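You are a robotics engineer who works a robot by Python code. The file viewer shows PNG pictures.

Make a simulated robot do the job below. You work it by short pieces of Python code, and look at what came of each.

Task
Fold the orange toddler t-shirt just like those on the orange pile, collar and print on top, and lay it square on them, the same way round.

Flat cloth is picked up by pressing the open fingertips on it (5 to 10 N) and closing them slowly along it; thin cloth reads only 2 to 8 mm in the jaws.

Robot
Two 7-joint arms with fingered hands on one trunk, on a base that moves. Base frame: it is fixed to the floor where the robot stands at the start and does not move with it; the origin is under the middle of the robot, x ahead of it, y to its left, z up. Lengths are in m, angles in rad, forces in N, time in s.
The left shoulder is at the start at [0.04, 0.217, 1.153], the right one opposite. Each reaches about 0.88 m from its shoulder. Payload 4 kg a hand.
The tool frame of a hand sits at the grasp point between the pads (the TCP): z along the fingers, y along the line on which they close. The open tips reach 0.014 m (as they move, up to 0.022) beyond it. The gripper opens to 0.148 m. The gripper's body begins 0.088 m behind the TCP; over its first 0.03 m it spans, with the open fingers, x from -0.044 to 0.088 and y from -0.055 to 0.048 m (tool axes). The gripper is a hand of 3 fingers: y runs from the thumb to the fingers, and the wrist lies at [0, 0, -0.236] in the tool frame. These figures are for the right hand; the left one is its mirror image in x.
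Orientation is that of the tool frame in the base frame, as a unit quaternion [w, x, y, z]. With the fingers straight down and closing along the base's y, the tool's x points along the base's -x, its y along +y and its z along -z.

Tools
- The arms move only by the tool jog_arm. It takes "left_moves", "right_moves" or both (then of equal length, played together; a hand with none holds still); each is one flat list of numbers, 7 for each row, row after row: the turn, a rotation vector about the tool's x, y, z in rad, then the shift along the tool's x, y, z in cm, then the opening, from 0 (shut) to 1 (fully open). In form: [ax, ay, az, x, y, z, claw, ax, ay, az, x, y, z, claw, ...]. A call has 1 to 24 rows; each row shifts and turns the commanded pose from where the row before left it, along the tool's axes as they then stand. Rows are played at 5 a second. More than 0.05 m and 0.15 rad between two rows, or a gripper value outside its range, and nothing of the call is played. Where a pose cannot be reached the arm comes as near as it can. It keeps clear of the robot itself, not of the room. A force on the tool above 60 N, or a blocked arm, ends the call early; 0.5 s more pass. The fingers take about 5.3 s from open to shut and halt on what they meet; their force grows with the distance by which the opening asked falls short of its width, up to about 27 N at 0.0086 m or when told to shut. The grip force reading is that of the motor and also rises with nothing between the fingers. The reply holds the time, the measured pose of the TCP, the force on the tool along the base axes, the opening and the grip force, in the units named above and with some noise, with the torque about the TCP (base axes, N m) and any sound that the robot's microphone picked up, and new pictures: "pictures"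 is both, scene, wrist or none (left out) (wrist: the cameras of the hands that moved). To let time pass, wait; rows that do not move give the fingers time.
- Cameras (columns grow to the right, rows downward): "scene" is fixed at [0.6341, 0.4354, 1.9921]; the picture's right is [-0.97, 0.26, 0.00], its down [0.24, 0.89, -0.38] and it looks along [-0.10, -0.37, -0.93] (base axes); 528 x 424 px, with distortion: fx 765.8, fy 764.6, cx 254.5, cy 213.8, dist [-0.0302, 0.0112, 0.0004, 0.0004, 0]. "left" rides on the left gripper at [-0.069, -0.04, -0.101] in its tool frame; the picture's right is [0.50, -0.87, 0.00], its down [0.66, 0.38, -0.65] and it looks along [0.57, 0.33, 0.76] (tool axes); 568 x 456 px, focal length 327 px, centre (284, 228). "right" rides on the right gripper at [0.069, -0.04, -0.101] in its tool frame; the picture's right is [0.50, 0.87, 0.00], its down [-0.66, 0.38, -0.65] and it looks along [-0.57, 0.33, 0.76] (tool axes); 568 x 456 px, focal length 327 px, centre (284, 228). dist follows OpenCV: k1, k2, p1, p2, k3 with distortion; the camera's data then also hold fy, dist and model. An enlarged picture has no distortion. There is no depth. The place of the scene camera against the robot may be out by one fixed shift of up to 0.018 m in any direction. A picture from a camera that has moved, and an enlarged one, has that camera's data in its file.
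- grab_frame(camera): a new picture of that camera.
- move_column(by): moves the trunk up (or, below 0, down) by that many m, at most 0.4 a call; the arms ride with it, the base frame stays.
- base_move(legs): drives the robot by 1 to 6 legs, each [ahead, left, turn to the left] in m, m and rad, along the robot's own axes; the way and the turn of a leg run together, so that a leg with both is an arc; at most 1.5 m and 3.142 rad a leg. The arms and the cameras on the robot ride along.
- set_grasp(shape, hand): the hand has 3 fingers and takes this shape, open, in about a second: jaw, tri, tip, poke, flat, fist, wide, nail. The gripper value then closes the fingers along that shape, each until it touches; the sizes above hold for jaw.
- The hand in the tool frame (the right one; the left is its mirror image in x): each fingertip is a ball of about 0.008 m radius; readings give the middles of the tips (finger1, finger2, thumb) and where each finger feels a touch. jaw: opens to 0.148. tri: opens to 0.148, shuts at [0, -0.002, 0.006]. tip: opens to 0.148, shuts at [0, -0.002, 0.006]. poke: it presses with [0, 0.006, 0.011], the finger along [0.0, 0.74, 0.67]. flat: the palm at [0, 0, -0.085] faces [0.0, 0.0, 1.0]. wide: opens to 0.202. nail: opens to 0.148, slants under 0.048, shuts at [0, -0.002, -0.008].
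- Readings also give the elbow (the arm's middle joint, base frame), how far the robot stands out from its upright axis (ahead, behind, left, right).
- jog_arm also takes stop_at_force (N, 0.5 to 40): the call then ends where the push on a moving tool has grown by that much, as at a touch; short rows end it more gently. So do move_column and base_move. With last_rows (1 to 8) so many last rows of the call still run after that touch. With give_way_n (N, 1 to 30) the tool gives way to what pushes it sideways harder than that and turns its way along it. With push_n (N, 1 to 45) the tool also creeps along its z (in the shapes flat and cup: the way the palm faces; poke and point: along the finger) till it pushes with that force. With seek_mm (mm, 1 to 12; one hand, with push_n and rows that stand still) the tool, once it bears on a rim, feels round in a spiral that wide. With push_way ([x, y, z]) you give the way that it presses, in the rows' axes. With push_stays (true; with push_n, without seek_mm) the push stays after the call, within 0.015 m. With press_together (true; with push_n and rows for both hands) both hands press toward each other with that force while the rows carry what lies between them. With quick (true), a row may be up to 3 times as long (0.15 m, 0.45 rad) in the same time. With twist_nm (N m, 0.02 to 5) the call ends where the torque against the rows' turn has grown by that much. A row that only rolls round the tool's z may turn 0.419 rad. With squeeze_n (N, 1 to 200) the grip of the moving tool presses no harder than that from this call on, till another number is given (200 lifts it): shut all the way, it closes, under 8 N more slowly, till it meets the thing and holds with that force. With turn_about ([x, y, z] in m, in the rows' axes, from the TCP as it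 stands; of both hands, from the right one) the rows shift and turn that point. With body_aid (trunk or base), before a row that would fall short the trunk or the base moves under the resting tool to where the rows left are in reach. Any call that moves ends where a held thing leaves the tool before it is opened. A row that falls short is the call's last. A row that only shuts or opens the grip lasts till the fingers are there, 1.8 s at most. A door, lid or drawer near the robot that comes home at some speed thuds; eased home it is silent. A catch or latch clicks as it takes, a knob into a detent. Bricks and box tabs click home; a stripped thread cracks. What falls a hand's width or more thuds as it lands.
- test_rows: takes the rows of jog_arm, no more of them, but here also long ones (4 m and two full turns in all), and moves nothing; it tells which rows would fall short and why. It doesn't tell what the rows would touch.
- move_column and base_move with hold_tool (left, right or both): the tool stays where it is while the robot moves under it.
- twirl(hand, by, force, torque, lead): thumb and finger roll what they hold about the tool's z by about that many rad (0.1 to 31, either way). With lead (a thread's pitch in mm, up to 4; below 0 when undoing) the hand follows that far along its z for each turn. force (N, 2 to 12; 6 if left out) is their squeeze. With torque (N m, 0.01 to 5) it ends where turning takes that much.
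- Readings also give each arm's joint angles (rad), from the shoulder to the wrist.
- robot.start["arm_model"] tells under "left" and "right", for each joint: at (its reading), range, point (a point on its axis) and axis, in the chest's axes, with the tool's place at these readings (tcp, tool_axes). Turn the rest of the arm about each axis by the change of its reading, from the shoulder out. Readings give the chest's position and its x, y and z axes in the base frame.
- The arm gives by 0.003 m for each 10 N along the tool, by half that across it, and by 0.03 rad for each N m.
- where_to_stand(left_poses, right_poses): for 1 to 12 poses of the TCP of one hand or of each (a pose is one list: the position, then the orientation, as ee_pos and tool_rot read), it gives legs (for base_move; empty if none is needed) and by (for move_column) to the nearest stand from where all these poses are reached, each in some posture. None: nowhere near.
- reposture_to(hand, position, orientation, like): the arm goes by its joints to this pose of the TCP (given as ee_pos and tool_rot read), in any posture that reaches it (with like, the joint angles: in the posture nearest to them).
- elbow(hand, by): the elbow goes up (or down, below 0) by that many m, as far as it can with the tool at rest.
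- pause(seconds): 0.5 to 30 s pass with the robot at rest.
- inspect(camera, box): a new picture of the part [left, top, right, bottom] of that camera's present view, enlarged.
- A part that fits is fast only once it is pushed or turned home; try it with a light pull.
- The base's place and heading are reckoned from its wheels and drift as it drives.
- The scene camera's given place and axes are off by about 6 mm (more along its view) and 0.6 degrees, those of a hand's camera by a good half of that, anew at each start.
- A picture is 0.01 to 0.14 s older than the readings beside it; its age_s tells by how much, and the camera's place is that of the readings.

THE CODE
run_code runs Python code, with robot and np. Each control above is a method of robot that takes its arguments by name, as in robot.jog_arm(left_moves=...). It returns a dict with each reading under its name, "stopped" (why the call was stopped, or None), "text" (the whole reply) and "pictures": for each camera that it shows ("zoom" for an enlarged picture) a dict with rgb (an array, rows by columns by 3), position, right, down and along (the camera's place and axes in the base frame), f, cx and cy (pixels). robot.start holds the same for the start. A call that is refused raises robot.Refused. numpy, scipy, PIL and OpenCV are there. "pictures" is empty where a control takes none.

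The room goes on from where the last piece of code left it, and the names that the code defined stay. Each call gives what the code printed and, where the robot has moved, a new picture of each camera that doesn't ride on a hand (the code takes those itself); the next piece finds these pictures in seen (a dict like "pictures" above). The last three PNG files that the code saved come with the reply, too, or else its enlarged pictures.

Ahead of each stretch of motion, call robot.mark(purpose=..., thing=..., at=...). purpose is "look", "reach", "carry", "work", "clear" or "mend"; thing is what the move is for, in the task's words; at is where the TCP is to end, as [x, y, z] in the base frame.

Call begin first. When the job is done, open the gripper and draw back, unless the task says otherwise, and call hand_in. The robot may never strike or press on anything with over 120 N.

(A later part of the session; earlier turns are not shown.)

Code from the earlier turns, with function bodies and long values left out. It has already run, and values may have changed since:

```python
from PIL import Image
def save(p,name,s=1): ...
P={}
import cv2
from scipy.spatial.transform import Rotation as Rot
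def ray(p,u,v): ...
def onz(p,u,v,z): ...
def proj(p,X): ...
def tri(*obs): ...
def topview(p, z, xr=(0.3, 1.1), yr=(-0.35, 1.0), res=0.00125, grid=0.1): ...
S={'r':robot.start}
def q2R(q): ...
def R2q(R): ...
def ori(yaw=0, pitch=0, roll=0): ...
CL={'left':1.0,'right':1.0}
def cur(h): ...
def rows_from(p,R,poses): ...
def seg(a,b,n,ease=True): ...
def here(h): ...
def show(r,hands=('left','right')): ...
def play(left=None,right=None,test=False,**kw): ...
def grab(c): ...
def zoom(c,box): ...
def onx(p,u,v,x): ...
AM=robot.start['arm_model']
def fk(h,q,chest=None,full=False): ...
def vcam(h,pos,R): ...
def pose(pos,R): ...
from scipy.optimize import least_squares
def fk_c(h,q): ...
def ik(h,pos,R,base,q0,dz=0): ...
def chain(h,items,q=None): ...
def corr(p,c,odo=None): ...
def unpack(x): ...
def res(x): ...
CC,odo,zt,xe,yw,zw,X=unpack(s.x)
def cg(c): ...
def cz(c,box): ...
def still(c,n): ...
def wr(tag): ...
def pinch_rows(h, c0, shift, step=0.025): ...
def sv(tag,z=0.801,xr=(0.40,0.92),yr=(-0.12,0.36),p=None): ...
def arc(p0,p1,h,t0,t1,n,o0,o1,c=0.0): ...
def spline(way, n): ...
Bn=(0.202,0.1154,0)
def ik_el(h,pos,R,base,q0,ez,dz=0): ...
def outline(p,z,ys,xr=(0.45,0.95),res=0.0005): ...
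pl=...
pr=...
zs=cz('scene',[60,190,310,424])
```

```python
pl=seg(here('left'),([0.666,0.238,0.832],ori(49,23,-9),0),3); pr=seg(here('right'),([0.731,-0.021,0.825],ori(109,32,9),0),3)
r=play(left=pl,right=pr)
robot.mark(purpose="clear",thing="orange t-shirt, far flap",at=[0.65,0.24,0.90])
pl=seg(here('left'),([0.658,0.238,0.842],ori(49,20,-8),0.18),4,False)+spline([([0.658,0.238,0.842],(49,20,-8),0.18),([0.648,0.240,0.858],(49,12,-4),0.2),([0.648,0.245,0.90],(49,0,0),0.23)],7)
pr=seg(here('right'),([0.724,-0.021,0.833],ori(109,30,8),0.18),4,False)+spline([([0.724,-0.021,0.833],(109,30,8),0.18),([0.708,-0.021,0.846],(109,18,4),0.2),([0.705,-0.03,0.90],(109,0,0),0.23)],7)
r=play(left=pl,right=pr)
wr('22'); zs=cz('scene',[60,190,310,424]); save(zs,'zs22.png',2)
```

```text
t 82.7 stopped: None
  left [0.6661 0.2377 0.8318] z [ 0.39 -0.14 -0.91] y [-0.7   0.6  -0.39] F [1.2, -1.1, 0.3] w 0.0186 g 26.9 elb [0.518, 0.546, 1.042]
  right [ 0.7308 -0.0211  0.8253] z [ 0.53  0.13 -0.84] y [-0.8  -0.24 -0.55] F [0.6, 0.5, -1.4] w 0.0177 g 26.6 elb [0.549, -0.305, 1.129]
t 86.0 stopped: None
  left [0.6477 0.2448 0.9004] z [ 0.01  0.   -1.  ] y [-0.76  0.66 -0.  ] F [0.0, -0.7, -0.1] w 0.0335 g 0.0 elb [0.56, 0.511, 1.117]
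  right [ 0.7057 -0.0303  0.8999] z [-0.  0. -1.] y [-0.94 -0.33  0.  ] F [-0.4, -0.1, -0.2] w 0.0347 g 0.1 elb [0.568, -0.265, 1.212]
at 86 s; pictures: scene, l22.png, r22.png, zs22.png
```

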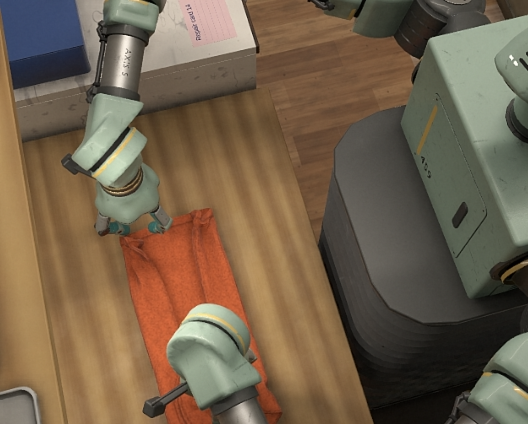

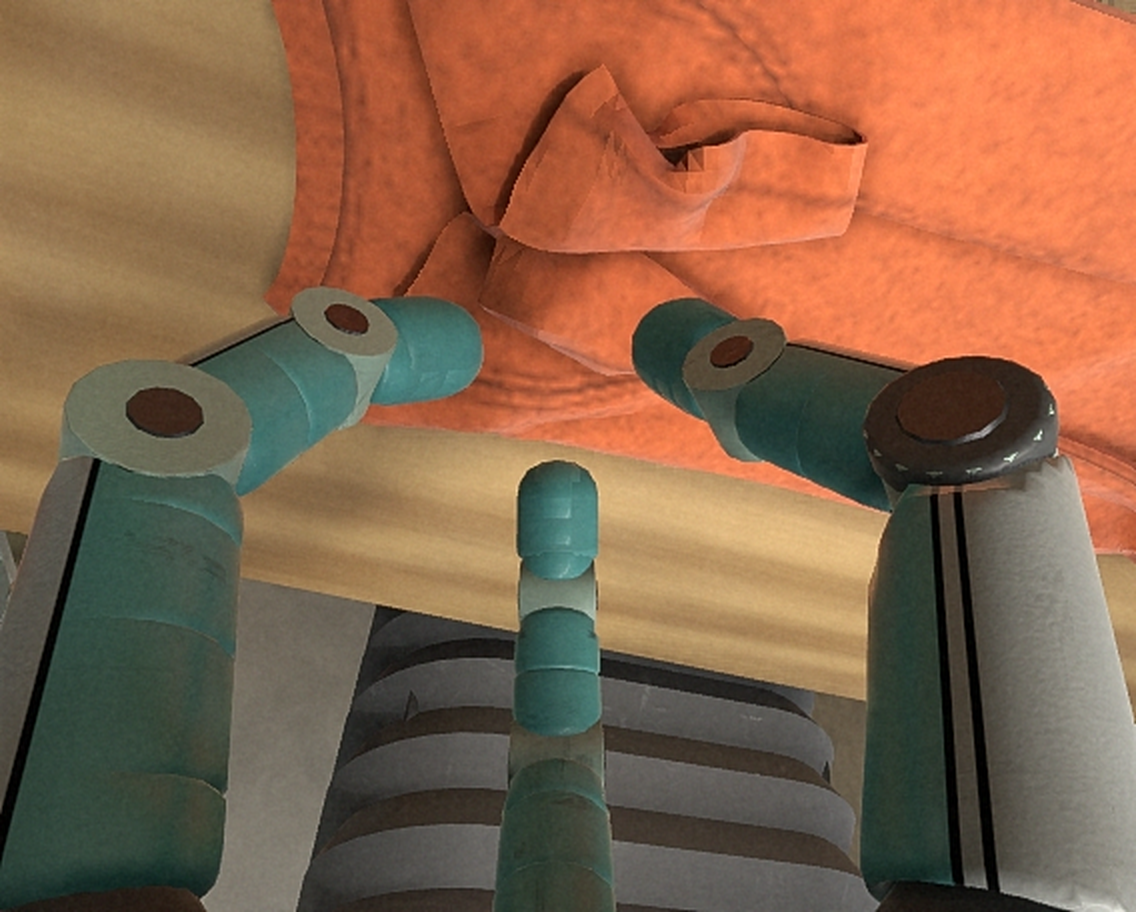

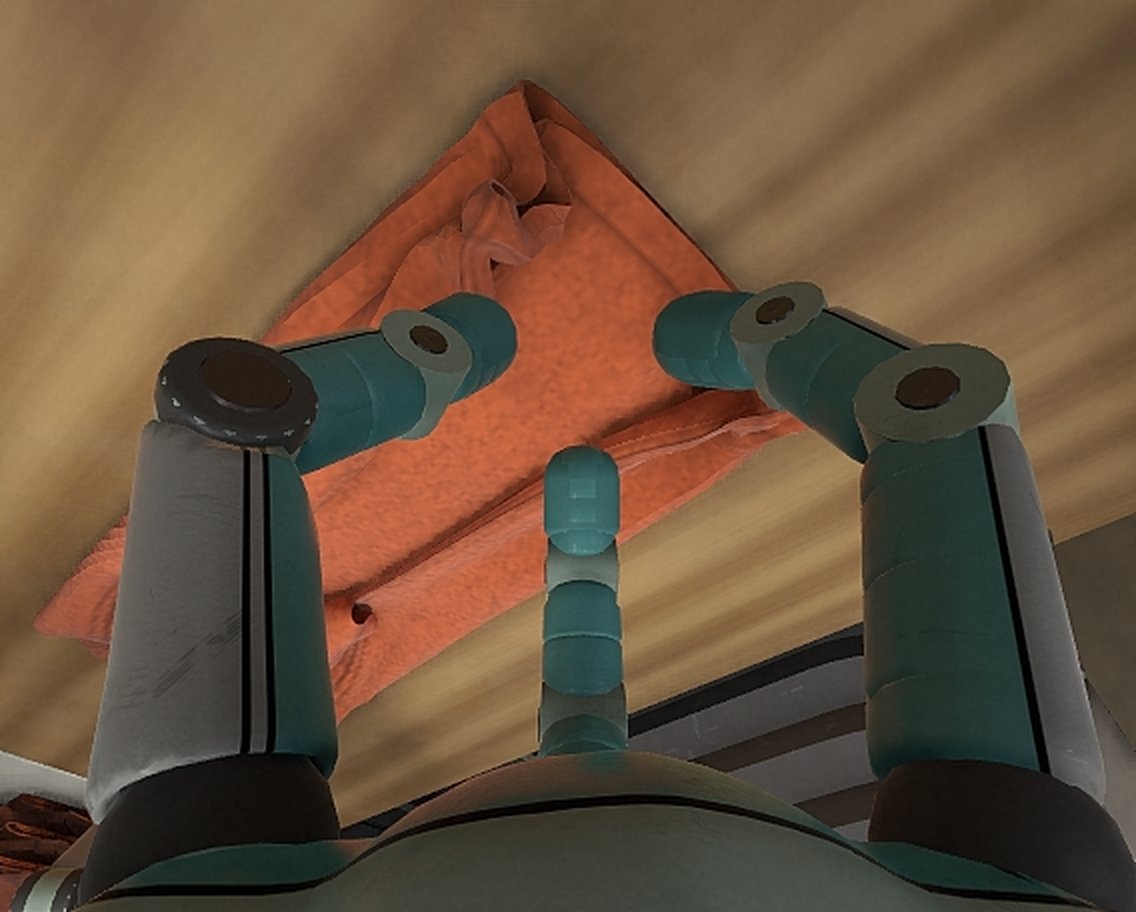

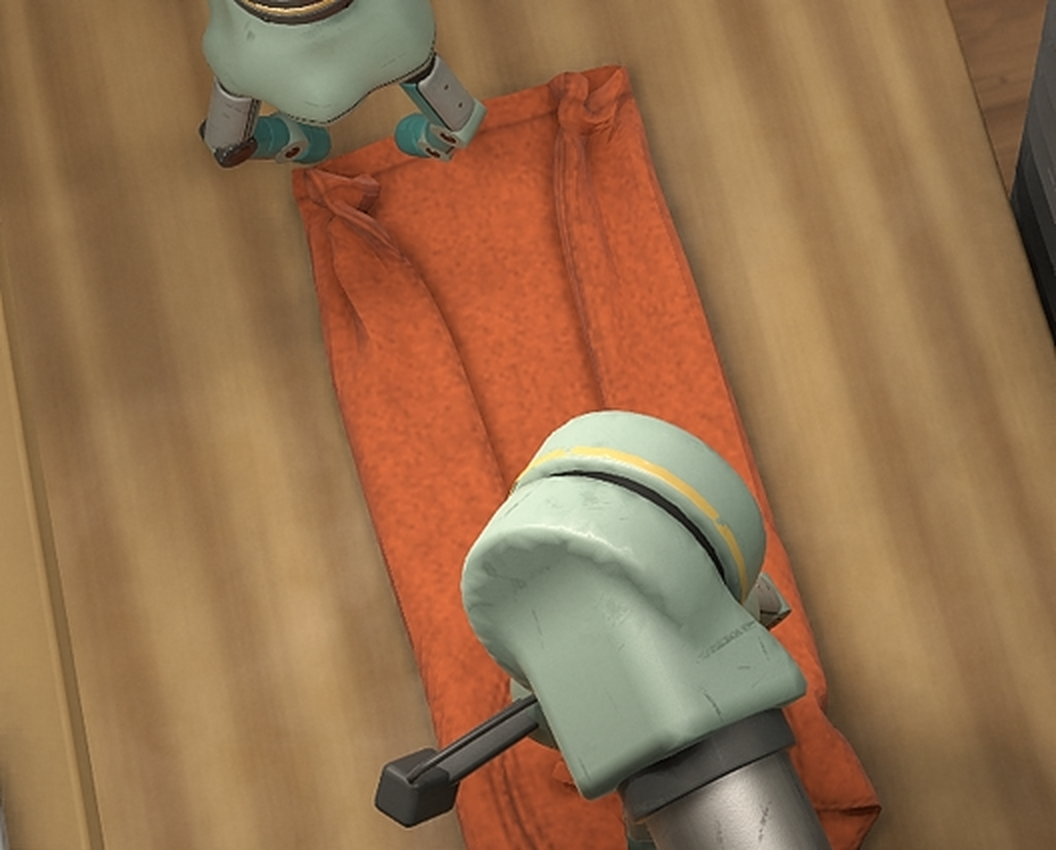

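```python
for o in outline(zs,0.805,np.arange(-0.05,0.31,0.025)): print([float(v) for v in o if v is not None])
zz=cz('scene',[150,370,230,424]); save(zz,'zz.png',2)
print('T',tri((P['l22'],603/2,66/2),(zs,553/2,770/2)))
Image.fromarray(topview(P['l22'],0.815,xr=(0.55,0.78),yr=(0.1,0.38),res=0.0003,grid=0.02)).save('tl22.png')
Image.fromarray(topview(P['r22'],0.805,xr=(0.55,0.80),yr=(-0.08,0.36),res=0.0005,grid=0.05)).save('tr22.png')
```

```text
[-0.05, 0.5905, 0.731, 0.1405]
[-0.025, 0.59, 0.7495, 0.1595]
[0.0, 0.5895, 0.75, 0.1605]
[0.025, 0.5875, 0.7505, 0.163]
[0.05, 0.585, 0.7515, 0.1665]
[0.075, 0.5835, 0.7505, 0.167]
[0.1, 0.5825, 0.7485, 0.166]
[0.125, 0.581, 0.7465, 0.1655]
[0.15, 0.5795, 0.7445, 0.165]
[0.175, 0.578, 0.742, 0.164]
[0.2, 0.5765, 0.7405, 0.164]
[0.225, 0.5755, 0.585, 0.0095]
[0.25, 0.5785, 0.7385, 0.16]
[0.275, 0.57, 0.7055, 0.1355]
[0.3, 0.5715, 0.591, 0.0195]
T (array([0.6944, 0.25  , 0.8319]), [0.001572079277026395, 0.0015720792770263928])
at 86 s; pictures: zz.png, tl22.png, tr22.png
```

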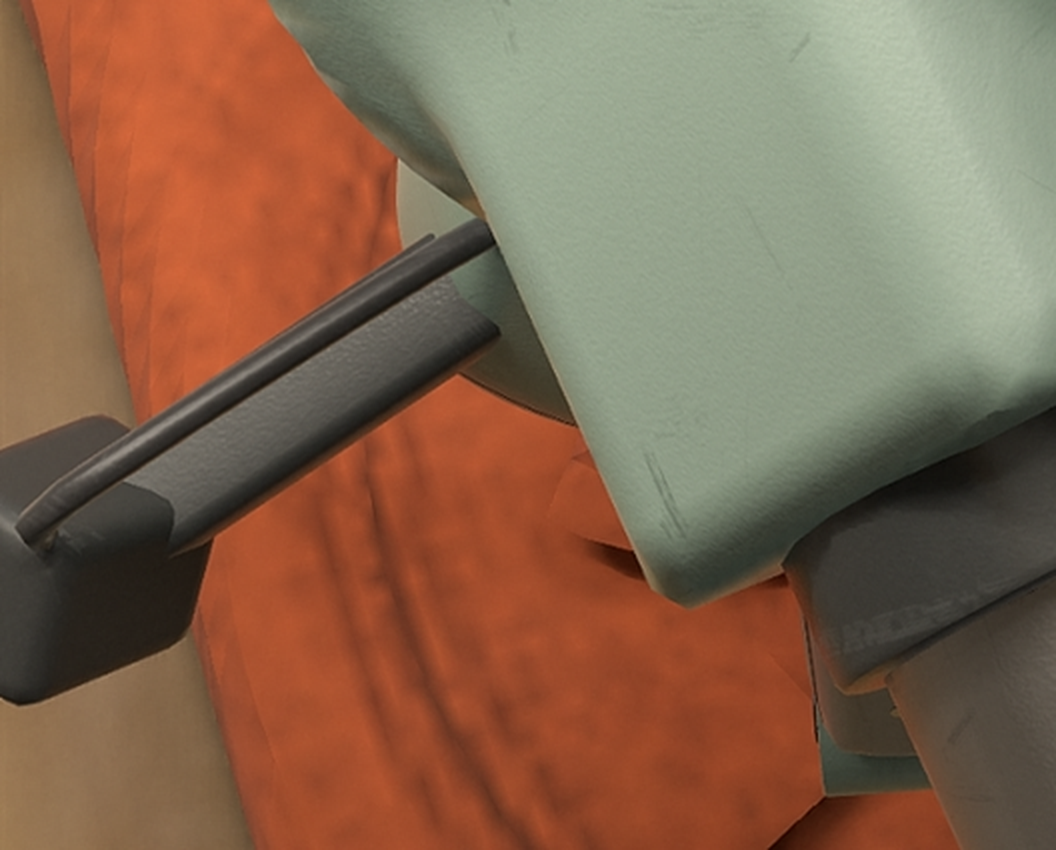

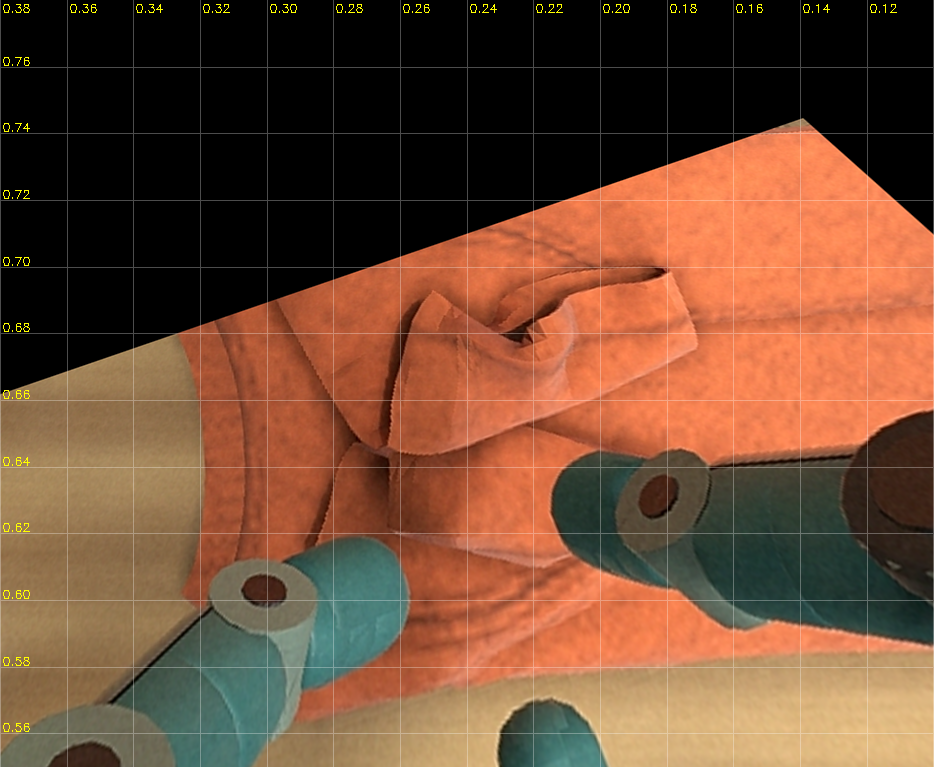

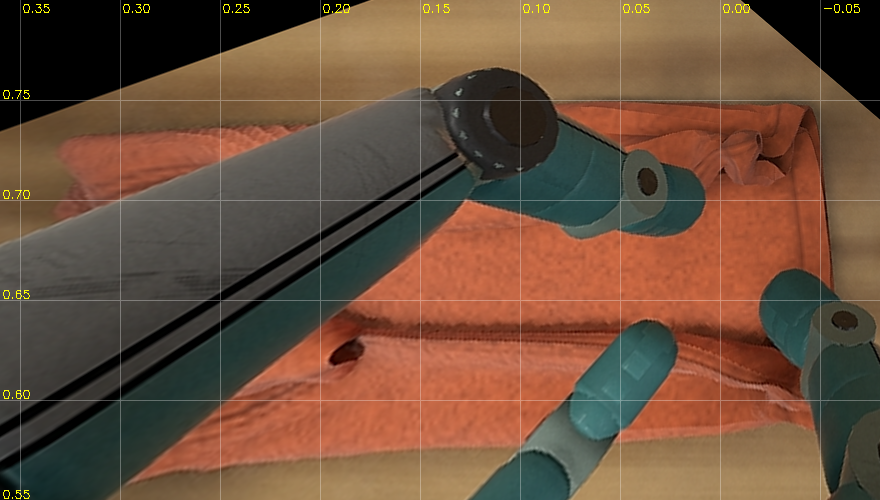

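```python
sA=corr(P['scene'],CC['scene']); sB=corr(P['s2'],CC['scene']); sC=cg('scene')
ims=[cv2.resize(p['rgb'][0:424,300:528],None,fx=2.3,fy=2.3,interpolation=cv2.INTER_CUBIC) for p in (sA,sB,sC)]
im=np.hstack(ims); im=(255*(im/255.)**0.6).astype(np.uint8); Image.fromarray(im).save('col.png')
l0=corr(P['left'],CC['left']); l1=corr(P['l1'],CC['left']); l2c=corr(P['l2'],CC['left'])
print('green near corner',tri((l0,384/2,410/2),(l1,878/2,240/2)))
print('green far corner',tri((l0,804/2,858/2),(P['l5'],677/2,828/2)), tri((l0,804/2,858/2),(P['l7'],666/2,712/2)))
print('caster',onz(l0,659/2,503/2,0.03), 'low shelf',tri((l0,660/2,532/2),(l2c,640/2,520/2)))
print('shelf2',tri((l0,430/2,410/2),(l2c,262/2,490/2)))
```

```text
green near corner (array([0.4337, 0.5177, 0.7917]), [0.00011610117894499077, 0.00011610117894502299])
green far corner (array([-0.5401,  0.5386,  0.7721]), [0.001703385352050922, 0.0017033853520510085]) (array([-0.518 ,  0.5319,  0.7801]), [0.0004807733263065629, 0.00048077332630663545])
caster [-0.4612  0.651   0.03  ] low shelf (array([ 3.2176, -0.6706,  3.6595]), [0.05631359370601857, 0.05631359370601832])
shelf2 (array([0.2805, 0.649 , 0.5313]), [0.003985373563021161, 0.003985373563021227])
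at 86 s; pictures: col.png
```

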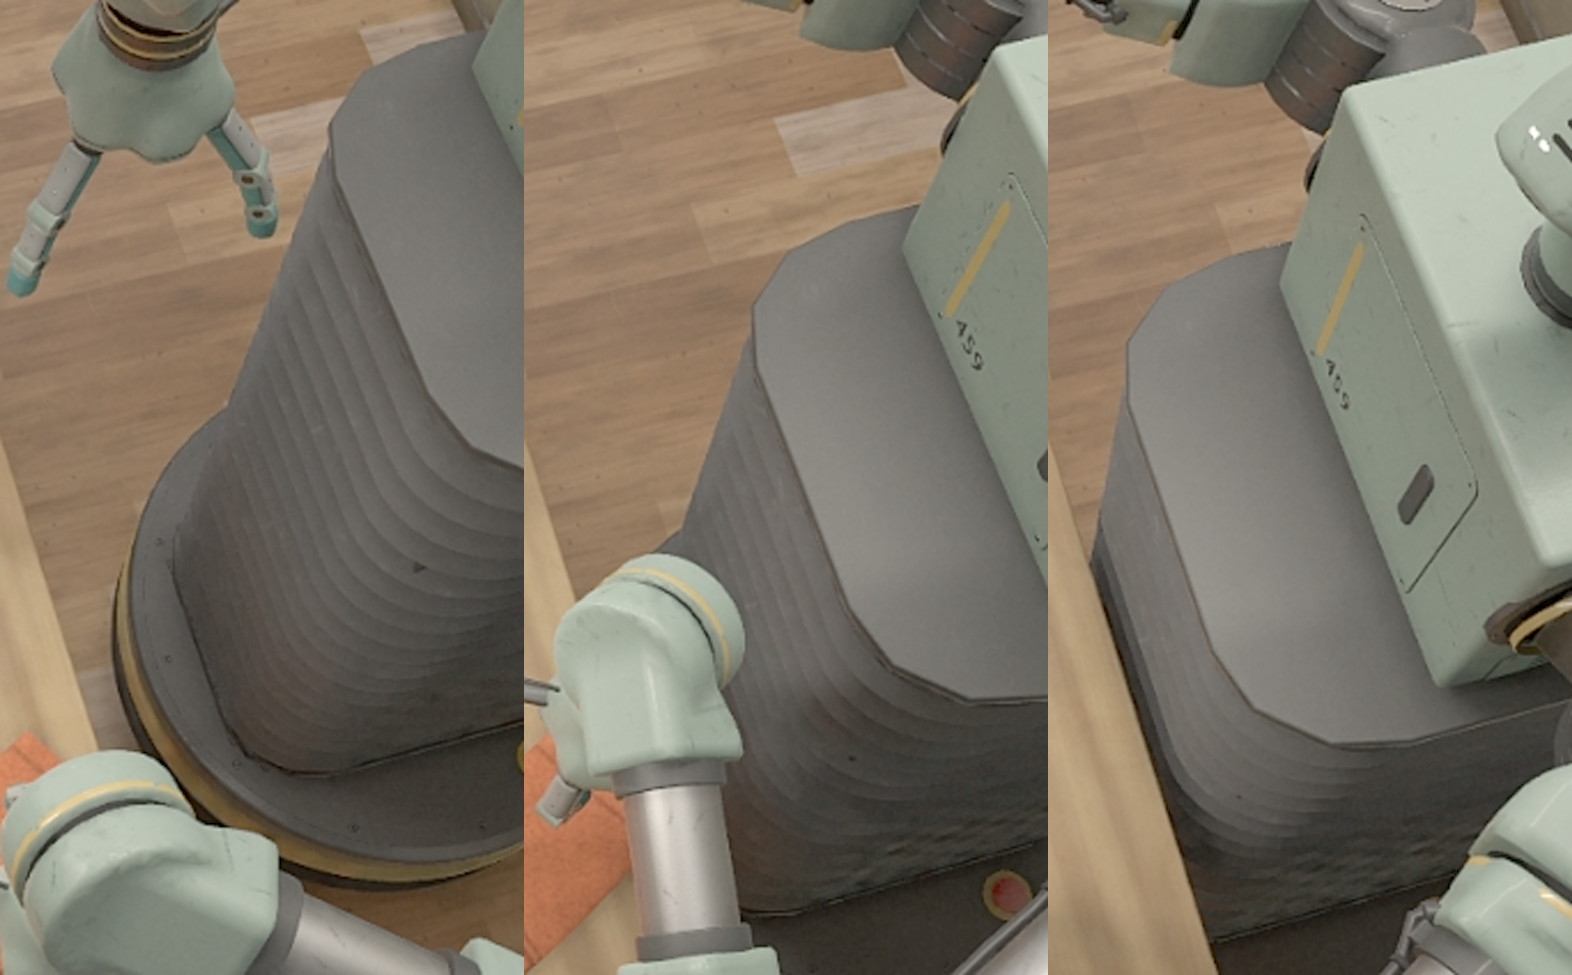

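```python
def shift_cam(p,b):
    q=dict(p); q['position']=np.array(p['position'])-[b[0],b[1],0]; return q
bs=[(-0.0004,-0.0041),(0.1073,0.1142),(0.202,0.1154)]
cs=[shift_cam(p,b) for p,b in zip((sA,sB,sC),bs)]
def px(i,u,v): return (cs[i],300+(u-524.4*i+0.5)/2.3-0.5,(v+0.5)/2.3-0.5)
X,e=tri(px(0,328,126),px(1,752,307),px(2,1127,346)); print(X,e); zc=X[2]
print(tri(px(0,472,447),px(1,893,665),px(2,1253,707)))
for u,v in [(1235,254),(1167,287),(1127,346),(1127,400),(1213,650),(1253,707),(1330,743),(1415,741),(1550,703)]:
    x=onz(*px(2,u,v),zc); print(x.round(3),np.hypot(*x[:2]).round(3))
print('foot',[onz(*px(0,u,v),0.27).round(3) for u,v in [(175,545),(245,750),(290,772),(330,773)]])
```

```text
[ 0.204  -0.1295  1.0109] [0.004952076817362318, 0.0027558441721638434, 0.0034217278518267787]
(array([0.2042, 0.1136, 1.0209]), [0.005229088781555966, 0.0016797679044365178, 0.004638398782740012])
[ 0.121 -0.176  1.011] 0.214
[ 0.17  -0.165  1.011] 0.237
[ 0.207 -0.132  1.011] 0.245
[ 0.218 -0.096  1.011] 0.238
[0.216 0.07  1.011] 0.227
[0.205 0.108 1.011] 0.232
[0.169 0.139 1.011] 0.219
[0.122 0.151 1.011] 0.194
[0.039 0.15  1.011] 0.155
foot [array([ 0.205, -0.103,  0.27 ]), array([0.206, 0.122, 0.27 ]), array([0.17 , 0.155, 0.27 ]), array([0.132, 0.166, 0.27 ])]
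at 86 s; pictures: none, as the robot has not moved
```

```python
def ikc(h,pos,R,base,q0,dz=0):
    Rb=Rot.from_euler('z',base[2],degrees=True); c=np.array([base[0],base[1],1.149+dz])+Rb.apply([0.0095,0.0,0])
    pl=Rb.inv().apply(np.array(pos)-c); Rl=(Rb.inv()*R).as_matrix()
    lo,hi=np.array(AM[h]['range']).T
    def f(q):
        a,B,pts=fk_c(h,q)
        lim=np.maximum(0,q-hi+0.25)+np.maximum(0,lo+0.25-q)
        return np.r_[(a-pl)*100,Rot.from_matrix(Rl.T@B).as_rotvec()*20,(q-q0)*0.05,lim*0.3]
    s=least_squares(f,np.clip(q0,lo+0.04,hi-0.04),bounds=(lo+0.03,hi-0.03),max_nfev=60)
    a,B,pts=fk_c(h,s.x)
    return s.x,np.linalg.norm(s.fun[:3])/100,np.linalg.norm(s.fun[3:6])/20,Rb.apply(pts)+c
def chain2(h,items,q=None,v=True):
    q=np.array(S['r'][h+'_joint angles']) if q is None else q
    for pos,o,base,dz in items:
        q,e,er,pts=ikc(h,pos,ori(*o),base,q,dz)
        if v: print(h[0],pos,o,'q',q.round(2),'ERR %.3f %.2f'%(e,er) if e>0.002 or er>0.02 else '','elb',pts[3].round(2))
    return q
for D in [(0.17,0.20,35),(0.17,0.20,55)]:
    print(D)
    chain2('left',[([0.62,0.1,0.9],(100,3,3),Bn,0),([0.61,-0.05,0.815],(154,6,6),Bn,0),([0.61,0.12,0.955],(154,8,-10),Bn,0),([0.61,0.12,0.955],(154,8,-10),D,0),([0.60,0.27,0.845],(154,8,-35),D,0),([0.59,0.29,0.815],(154,6,-6),D,0),
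        ([0.55,0.45,1.05],(154,15,20),D,0),([0.51,0.78,1.05],(154,20,35),D,0),([0.51,0.66,0.96],(154,25,55),D,0),([0.51,0.59,0.89],(154,25,70),D,0)])
    chain2('right',[([0.727,-0.04,0.815],(94,-6,6),Bn,0),([0.71,0.125,0.955],(94,-8,-10),Bn,0),([0.71,0.125,0.955],(94,-8,-10),D,0),([0.70,0.28,0.845],(94,-8,-35),D,0),([0.71,0.30,0.815],(94,-6,-6),D,0),
        ([0.66,0.45,1.05],(94,-6,20),D,0),([0.62,0.78,1.05],(94,-6,45),D,0),([0.62,0.66,0.96],(94,-6,60),D,0),([0.62,0.59,0.89],(94,-6,70),D,0)])
```

```text
(0.17, 0.2, 35)
l [0.62, 0.1, 0.9] (100, 3, 3) q [ 1.37  0.17 -1.38  1.87 -2.62  2.31  0.98]  elb [0.61 0.36 1.08]
l [0.61, -0.05, 0.815] (154, 6, 6) q [ 1.29 -0.27 -1.59  1.37 -2.64  2.07  2.05]  elb [0.58 0.2  1.06]
l [0.61, 0.12, 0.955] (154, 8, -10) q [ 1.39  0.34 -1.24  2.12 -2.49  2.16  2.09]  elb [0.6  0.43 1.1 ]
l [0.61, 0.12, 0.955] (154, 8, -10) q [ 1.67 -0.37 -1.57  1.49 -1.98  1.44  1.98] ERR 0.021 0.12 elb [0.44 0.46 1.18]
l [0.6, 0.27, 0.845] (154, 8, -35) q [ 1.28  0.08 -1.56  1.59 -1.88  1.18  1.65]  elb [0.37 0.6  1.05]
l [0.59, 0.29, 0.815] (154, 6, -6) q [ 1.49 -0.13 -1.82  1.57 -2.1   1.41  1.85]  elb [0.42 0.54 1.12]
l [0.55, 0.45, 1.05] (154, 15, 20) q [ 2.12  0.11 -1.8   1.93 -2.02  1.73  1.68]  elb [0.33 0.59 1.34]
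l [0.51, 0.78, 1.05] (154, 20, 35) q [ 2.16  0.69 -2.18  1.87 -2.33  1.44  1.21]  elb [0.17 0.72 1.3 ]
l [0.51, 0.66, 0.96] (154, 25, 55) q [ 2.11  0.14 -2.54  2.23 -2.83  1.72  2.01]  elb [0.33 0.62 1.32]
l [0.51, 0.59, 0.89] (154, 25, 70) q [ 1.86 -0.23 -2.54  2.07 -2.83  2.12  1.96] ERR 0.010 0.10 elb [0.42 0.52 1.23]
r [0.727, -0.04, 0.815] (94, -6, 6) q [ 1.56  0.53 -1.91  1.49 -1.8   1.44  0.42]  elb [ 0.58 -0.26  1.14]
r [0.71, 0.125, 0.955] (94, -8, -10) q [ 1.84 -0.02 -1.94  1.21 -1.72  1.88  0.46]  elb [ 0.6  -0.07  1.24]
r [0.71, 0.125, 0.955] (94, -8, -10) q [ 2.05  1.06 -2.12  1.9  -1.91  1.93  0.67]  elb [ 0.66 -0.1   1.23]
r [0.7, 0.28, 0.845] (94, -8, -35) q [ 1.66  0.33 -2.18  1.27 -1.91  2.06  0.71]  elb [0.67 0.17 1.17]
r [0.71, 0.3, 0.815] (94, -6, -6) q [ 1.56  0.65 -1.89  1.57 -1.96  1.62  0.97]  elb [0.7  0.06 1.14]
r [0.66, 0.45, 1.05] (94, -6, 20) q [ 1.8   0.55 -1.55  1.61 -1.78  1.61  1.11]  elb [0.69 0.09 1.23]
r [0.62, 0.78, 1.05] (94, -6, 45) q [ 1.66 -0.37 -1.39  0.19 -1.58  1.18  0.64] ERR 0.003 0.01 elb [0.51 0.37 1.19]
r [0.62, 0.66, 0.96] (94, -6, 60) q [ 1.21  0.28 -1.22  1.47 -2.17  0.84  1.35]  elb [0.65 0.18 1.03]
r [0.62, 0.59, 0.89] (94, -6, 70) q [ 0.92  0.47 -1.16  1.65 -2.18  0.53  1.31]  elb [0.64 0.09 0.95]
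(0.17, 0.2, 55)
l [0.62, 0.1, 0.9] (100, 3, 3) q [ 1.37  0.17 -1.38  1.87 -2.62  2.31  0.98]  elb [0.61 0.36 1.08]
l [0.61, -0.05, 0.815] (154, 6, 6) q [ 1.29 -0.27 -1.59  1.37 -2.64  2.07  2.05]  elb [0.58 0.2  1.06]
l [0.61, 0.12, 0.955] (154, 8, -10) q [ 1.39  0.34 -1.24  2.12 -2.49  2.16  2.09]  elb [0.6  0.43 1.1 ]
l [0.61, 0.12, 0.955] (154, 8, -10) q [ 1.55 -0.37 -1.57  1.7  -1.99  1.13  1.96] ERR 0.082 0.39 elb [0.34 0.54 1.15]
l [0.6, 0.27, 0.845] (154, 8, -35) q [ 1.27 -0.33 -1.6   1.23 -1.76  1.28  1.3 ]  elb [0.32 0.54 1.05]
l [0.59, 0.29, 0.815] (154, 6, -6) q [ 1.2  -0.37 -1.57  1.41 -2.45  1.69  1.42] ERR 0.015 0.09 elb [0.33 0.52 1.03]
l [0.55, 0.45, 1.05] (154, 15, 20) q [ 1.89 -0.2  -1.51  1.66 -2.34  2.01  1.3 ]  elb [0.29 0.57 1.26]
l [0.51, 0.78, 1.05] (154, 20, 35) q [ 1.8   0.3  -1.68  1.52 -2.49  1.61  0.86]  elb [0.15 0.69 1.23]
l [0.51, 0.66, 0.96] (154, 25, 55) q [ 2.06 -0.14 -2.36  1.95 -2.75  1.52  1.88]  elb [0.27 0.59 1.3 ]
l [0.51, 0.59, 0.89] (154, 25, 70) q [ 1.89 -0.37 -2.39  1.89 -2.83  1.84  1.8 ] ERR 0.013 0.16 elb [0.33 0.54 1.23]
r [0.727, -0.04, 0.815] (94, -6, 6) q [ 1.56  0.53 -1.91  1.49 -1.8   1.44  0.42]  elb [ 0.58 -0.26  1.14]
r [0.71, 0.125, 0.955] (94, -8, -10) q [ 1.84 -0.02 -1.94  1.21 -1.72  1.88  0.46]  elb [ 0.6  -0.07  1.24]
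r [0.71, 0.125, 0.955] (94, -8, -10) q [ 1.82  1.66 -1.68  2.12 -2.34  2.44  0.45]  elb [ 0.67 -0.1   1.15]
r [0.7, 0.28, 0.845] (94, -8, -35) q [ 1.43  0.94 -1.73  1.66 -2.39  2.43  0.75]  elb [0.74 0.14 1.11]
r [0.71, 0.3, 0.815] (94, -6, -6) q [ 1.21  1.19 -1.45  1.89 -2.22  1.83  1.01]  elb [0.73 0.05 1.1 ]
r [0.66, 0.45, 1.05] (94, -6, 20) q [ 1.57  1.02 -1.16  1.93 -2.06  1.94  1.18]  elb [0.74 0.12 1.16]
r [0.62, 0.78, 1.05] (94, -6, 45) q [ 1.46  0.32 -1.09  1.14 -2.23  1.35  1.21]  elb [0.65 0.35 1.13]
r [0.62, 0.66, 0.96] (94, -6, 60) q [ 0.96  0.7  -0.91  1.83 -2.44  1.01  1.51]  elb [0.7  0.19 1.  ]
r [0.62, 0.59, 0.89] (94, -6, 70) q [ 0.56  0.83 -0.77  1.96 -2.47  0.6   1.56]  elb [0.67 0.09 0.94]
at 86 s; pictures: none, as the robot has not moved
```

```python
oLh=(154,7,5); oRh=(94,-7,5)
pl=spline([(cur('left')[0],(49,0,0),0.23),([0.620,0.09,0.895],(108,4,3),0.23),([0.604,-0.046,0.868],oLh,0.23)],18)
pr=seg(here('right'),([0.735,-0.038,0.868],ori(*oRh),0.23),18)
tl=[pl[8],pl[-1],([0.610,-0.0485,0.815],ori(*oLh),0.23),([0.619,-0.031,0.812],ori(*oLh),0),([0.612,0.12,0.955],ori(154,8,-10),0),([0.606,0.19,0.91],ori(154,8,-20),0)]
tr=[pr[8],pr[-1],([0.727,-0.038,0.815],ori(*oRh),0.23),([0.716,-0.021,0.812],ori(*oRh),0),([0.709,0.13,0.955],ori(94,-8,-10),0),([0.703,0.20,0.91],ori(94,-8,-20),0)]
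play(left=tl,right=tr,test=True); _=play(left=pl,right=pr,test=True)
```

```text
every row is in reach
left fingertips at the last pose, as now bent (base frame): [[0.582, 0.186, 0.901], [0.619, 0.169, 0.913], [0.617, 0.21, 0.898]]
right fingertips at the last pose, as now bent (base frame): [[0.692, 0.177, 0.914], [0.689, 0.218, 0.9], [0.727, 0.199, 0.902]]
every row is in reach
left fingertips at the last pose, as now bent (base frame): [[0.579, -0.046, 0.859], [0.617, -0.066, 0.862], [0.615, -0.023, 0.865]]
right fingertips at the last pose, as now bent (base frame): [[0.725, -0.06, 0.861], [0.722, -0.017, 0.866], [0.76, -0.035, 0.86]]
at 86 s; pictures: scene
```

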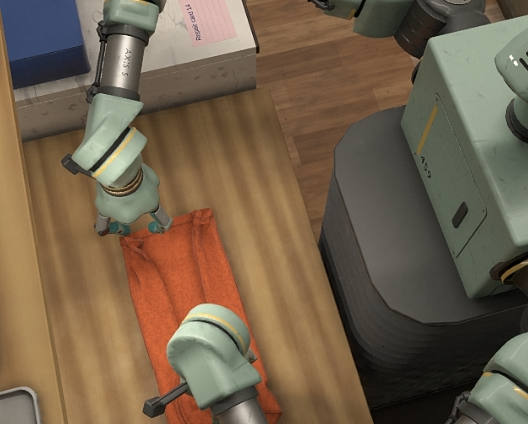

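```python
robot.mark(purpose="reach",thing="orange t-shirt, both hem corners",at=[0.61,-0.048,0.868])
r=play(left=pl,right=pr)
wr('23')
a=topview(P['l23'],0.804,xr=(0.56,0.78),yr=(-0.1,0.06),res=0.0003,grid=0.02); b=topview(P['r23'],0.804,xr=(0.56,0.78),yr=(-0.1,0.06),res=0.0003,grid=0.02)
Image.fromarray(np.hstack([a,b])).save('ab.png')
```

```text
t 90.8 stopped: None
  left [ 0.6038 -0.0466  0.8676] z [ 0.12  0.09 -0.99] y [-0.43 -0.89 -0.14] F [0.6, -0.2, 0.5] w 0.0335 g 0.0 elb [0.588, 0.212, 1.111]
  right [ 0.7354 -0.0381  0.8676] z [-0.12  0.09 -0.99] y [-0.99 -0.08  0.11] F [-0.4, -0.3, 0.2] w 0.0347 g 0.1 elb [0.577, -0.256, 1.18]
at 91 s; pictures: scene, l23.png, r23.png, ab.png
```

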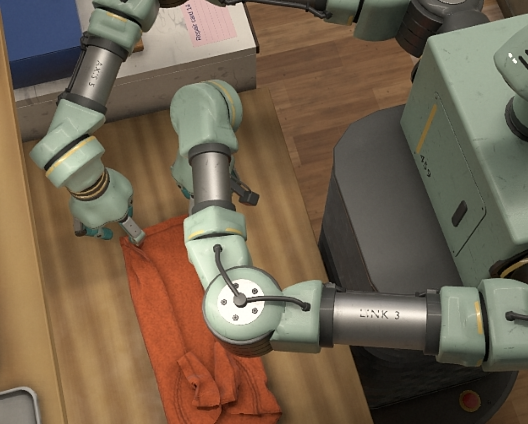

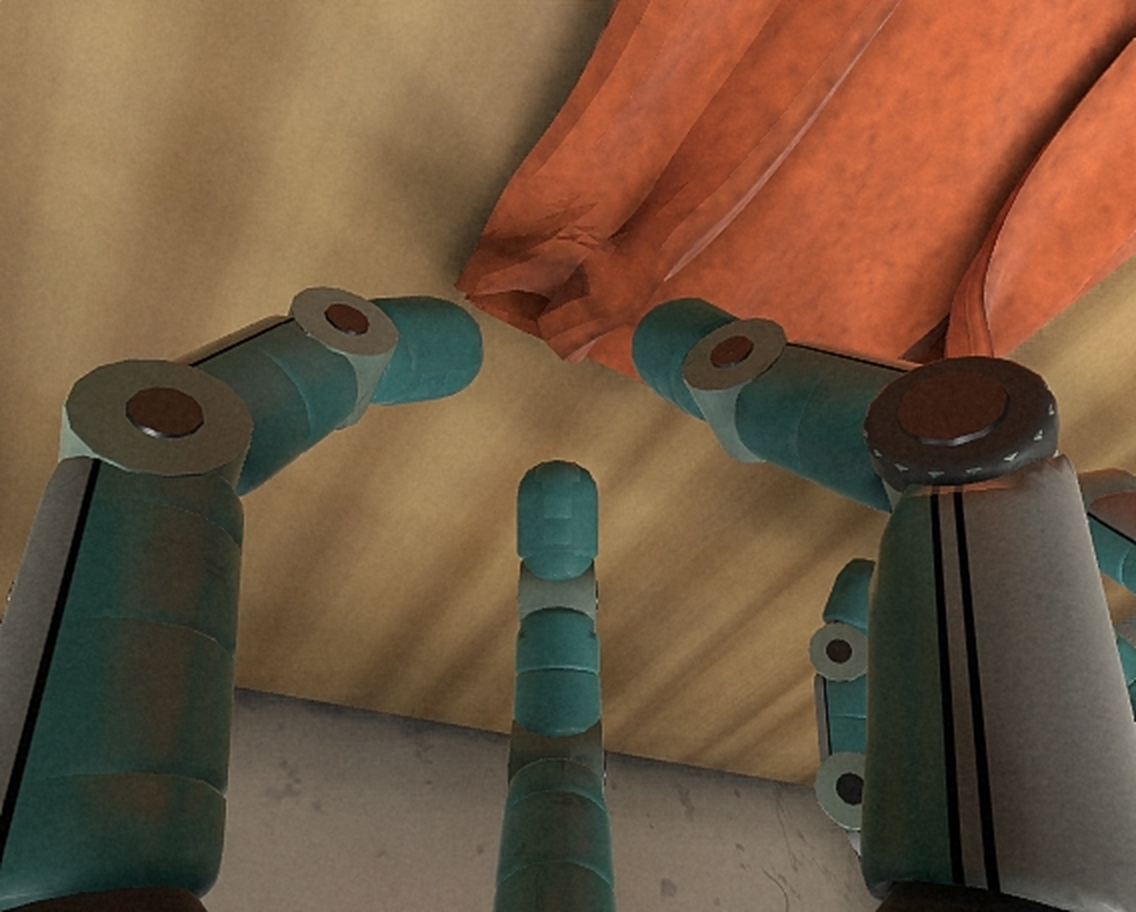

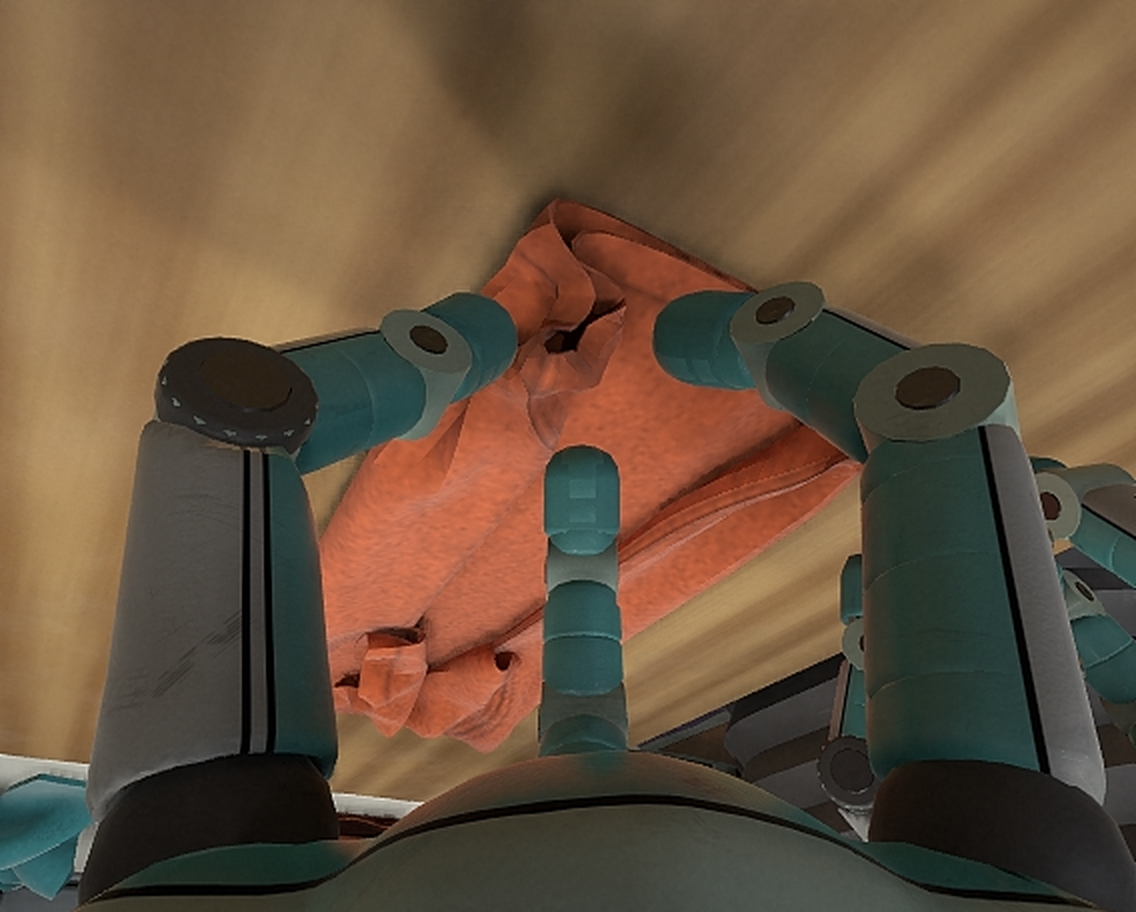

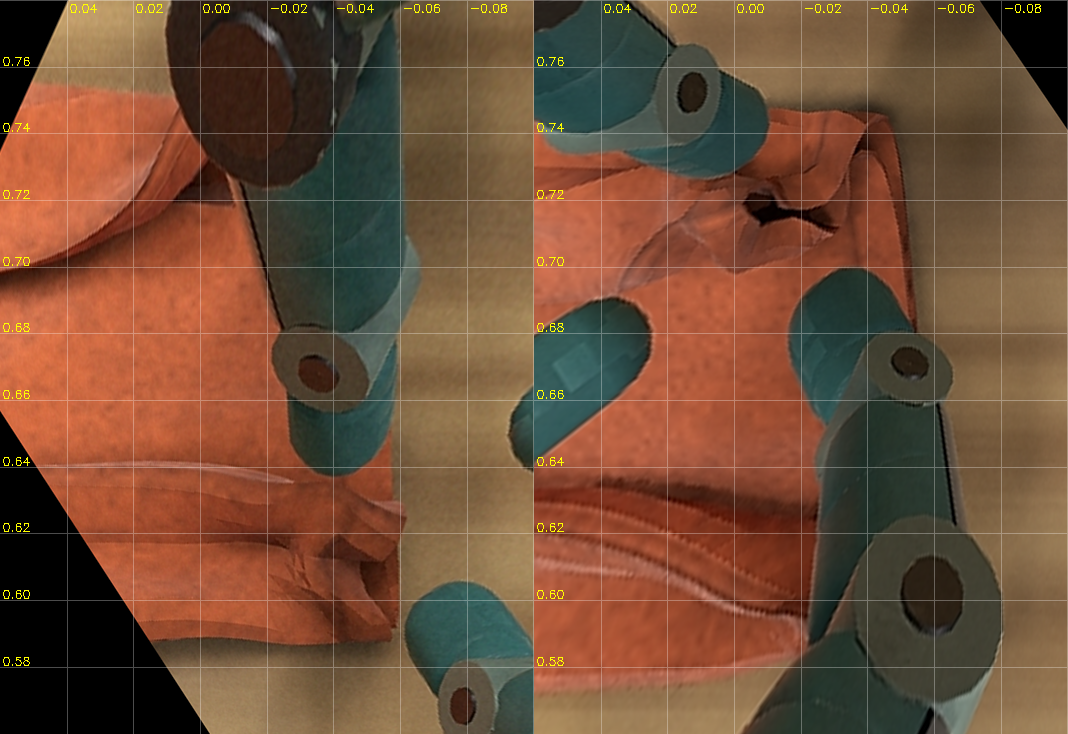

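```python
robot.mark(purpose="reach",thing="orange t-shirt, both hem corners",at=[0.603,-0.05,0.817])
r=play(left=seg(here('left'),([0.603,-0.0505,0.823],ori(*oLh),0.23),4),right=seg(here('right'),([0.730,-0.041,0.823],ori(*oRh),0.23),4))
r=robot.jog_arm(left_moves=still(0.23,6),right_moves=still(0.23,6),push_n=7); S['r']=r; show(r)
P['l24']=cg('left'); P['r24']=cg('right')
r=robot.jog_arm(left_moves=pinch_rows('left',0.23,[0.011,0.015,0]),right_moves=pinch_rows('right',0.23,[-0.012,0.014,0]),push_n=7); S['r']=r; CL.update(left=0,right=0); show(r); print(r['left_fingertips'],r['right_fingertips'])
P['l25']=cg('left'); P['r25']=cg('right')
Image.fromarray(np.vstack([np.hstack([P['l24']['rgb'],P['r24']['rgb']]),np.hstack([P['l25']['rgb'],P['r25']['rgb']])])).save('q.png')
save(cz('left',[200,90,380,250]),'za.png',2); save(cz('right',[200,90,380,250]),'zb.png',2)
```

```text
t 92.8 stopped: None
  left [ 0.6022 -0.0506  0.823 ] z [ 0.12  0.08 -0.99] y [-0.44 -0.89 -0.13] F [0.2, 0.1, 0.3] w 0.0335 g 0.1 elb [0.582, 0.21, 1.08]
  right [ 0.7296 -0.0411  0.8236] z [-0.13  0.09 -0.99] y [-0.99 -0.07  0.12] F [0.1, -0.5, 0.8] w 0.0347 g 0.1 elb [0.577, -0.257, 1.152]
t 94.6 stopped: None
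  left [ 0.6023 -0.0498  0.8174] z [ 0.12  0.08 -0.99] y [-0.44 -0.89 -0.12] F [-1.4, 0.3, 8.6] w 0.0335 g 0.1 elb [0.581, 0.211, 1.075]
  right [ 0.7301 -0.0398  0.818 ] z [-0.12  0.09 -0.99] y [-0.99 -0.08  0.11] F [1.1, -1.6, 8.3] w 0.0332 g 0.0 elb [0.578, -0.256, 1.148]
t 97.0 stopped: None
  left [ 0.6126 -0.0367  0.8128] z [ 0.13  0.08 -0.99] y [-0.44 -0.89 -0.13] F [-0.4, -1.4, 6.7] w 0.0195 g 26.8 elb [0.585, 0.224, 1.073]
  right [ 0.7186 -0.0279  0.8135] z [-0.12  0.09 -0.99] y [-0.99 -0.07  0.12] F [1.0, -2.5, 6.8] w 0.0195 g 27.6 elb [0.579, -0.253, 1.145]
[[-0.0074, 0.0047, 0.0013], [0.0078, 0.0044, 0.0025], [-0.0004, -0.0094, 0.0024]] [[0.0063, 0.0032, 0.0005], [-0.0067, 0.0057, 0.0016], [0.0, -0.0113, 0.0019]]
at 97 s; pictures: scene, q.png, za.png, zb.png
```

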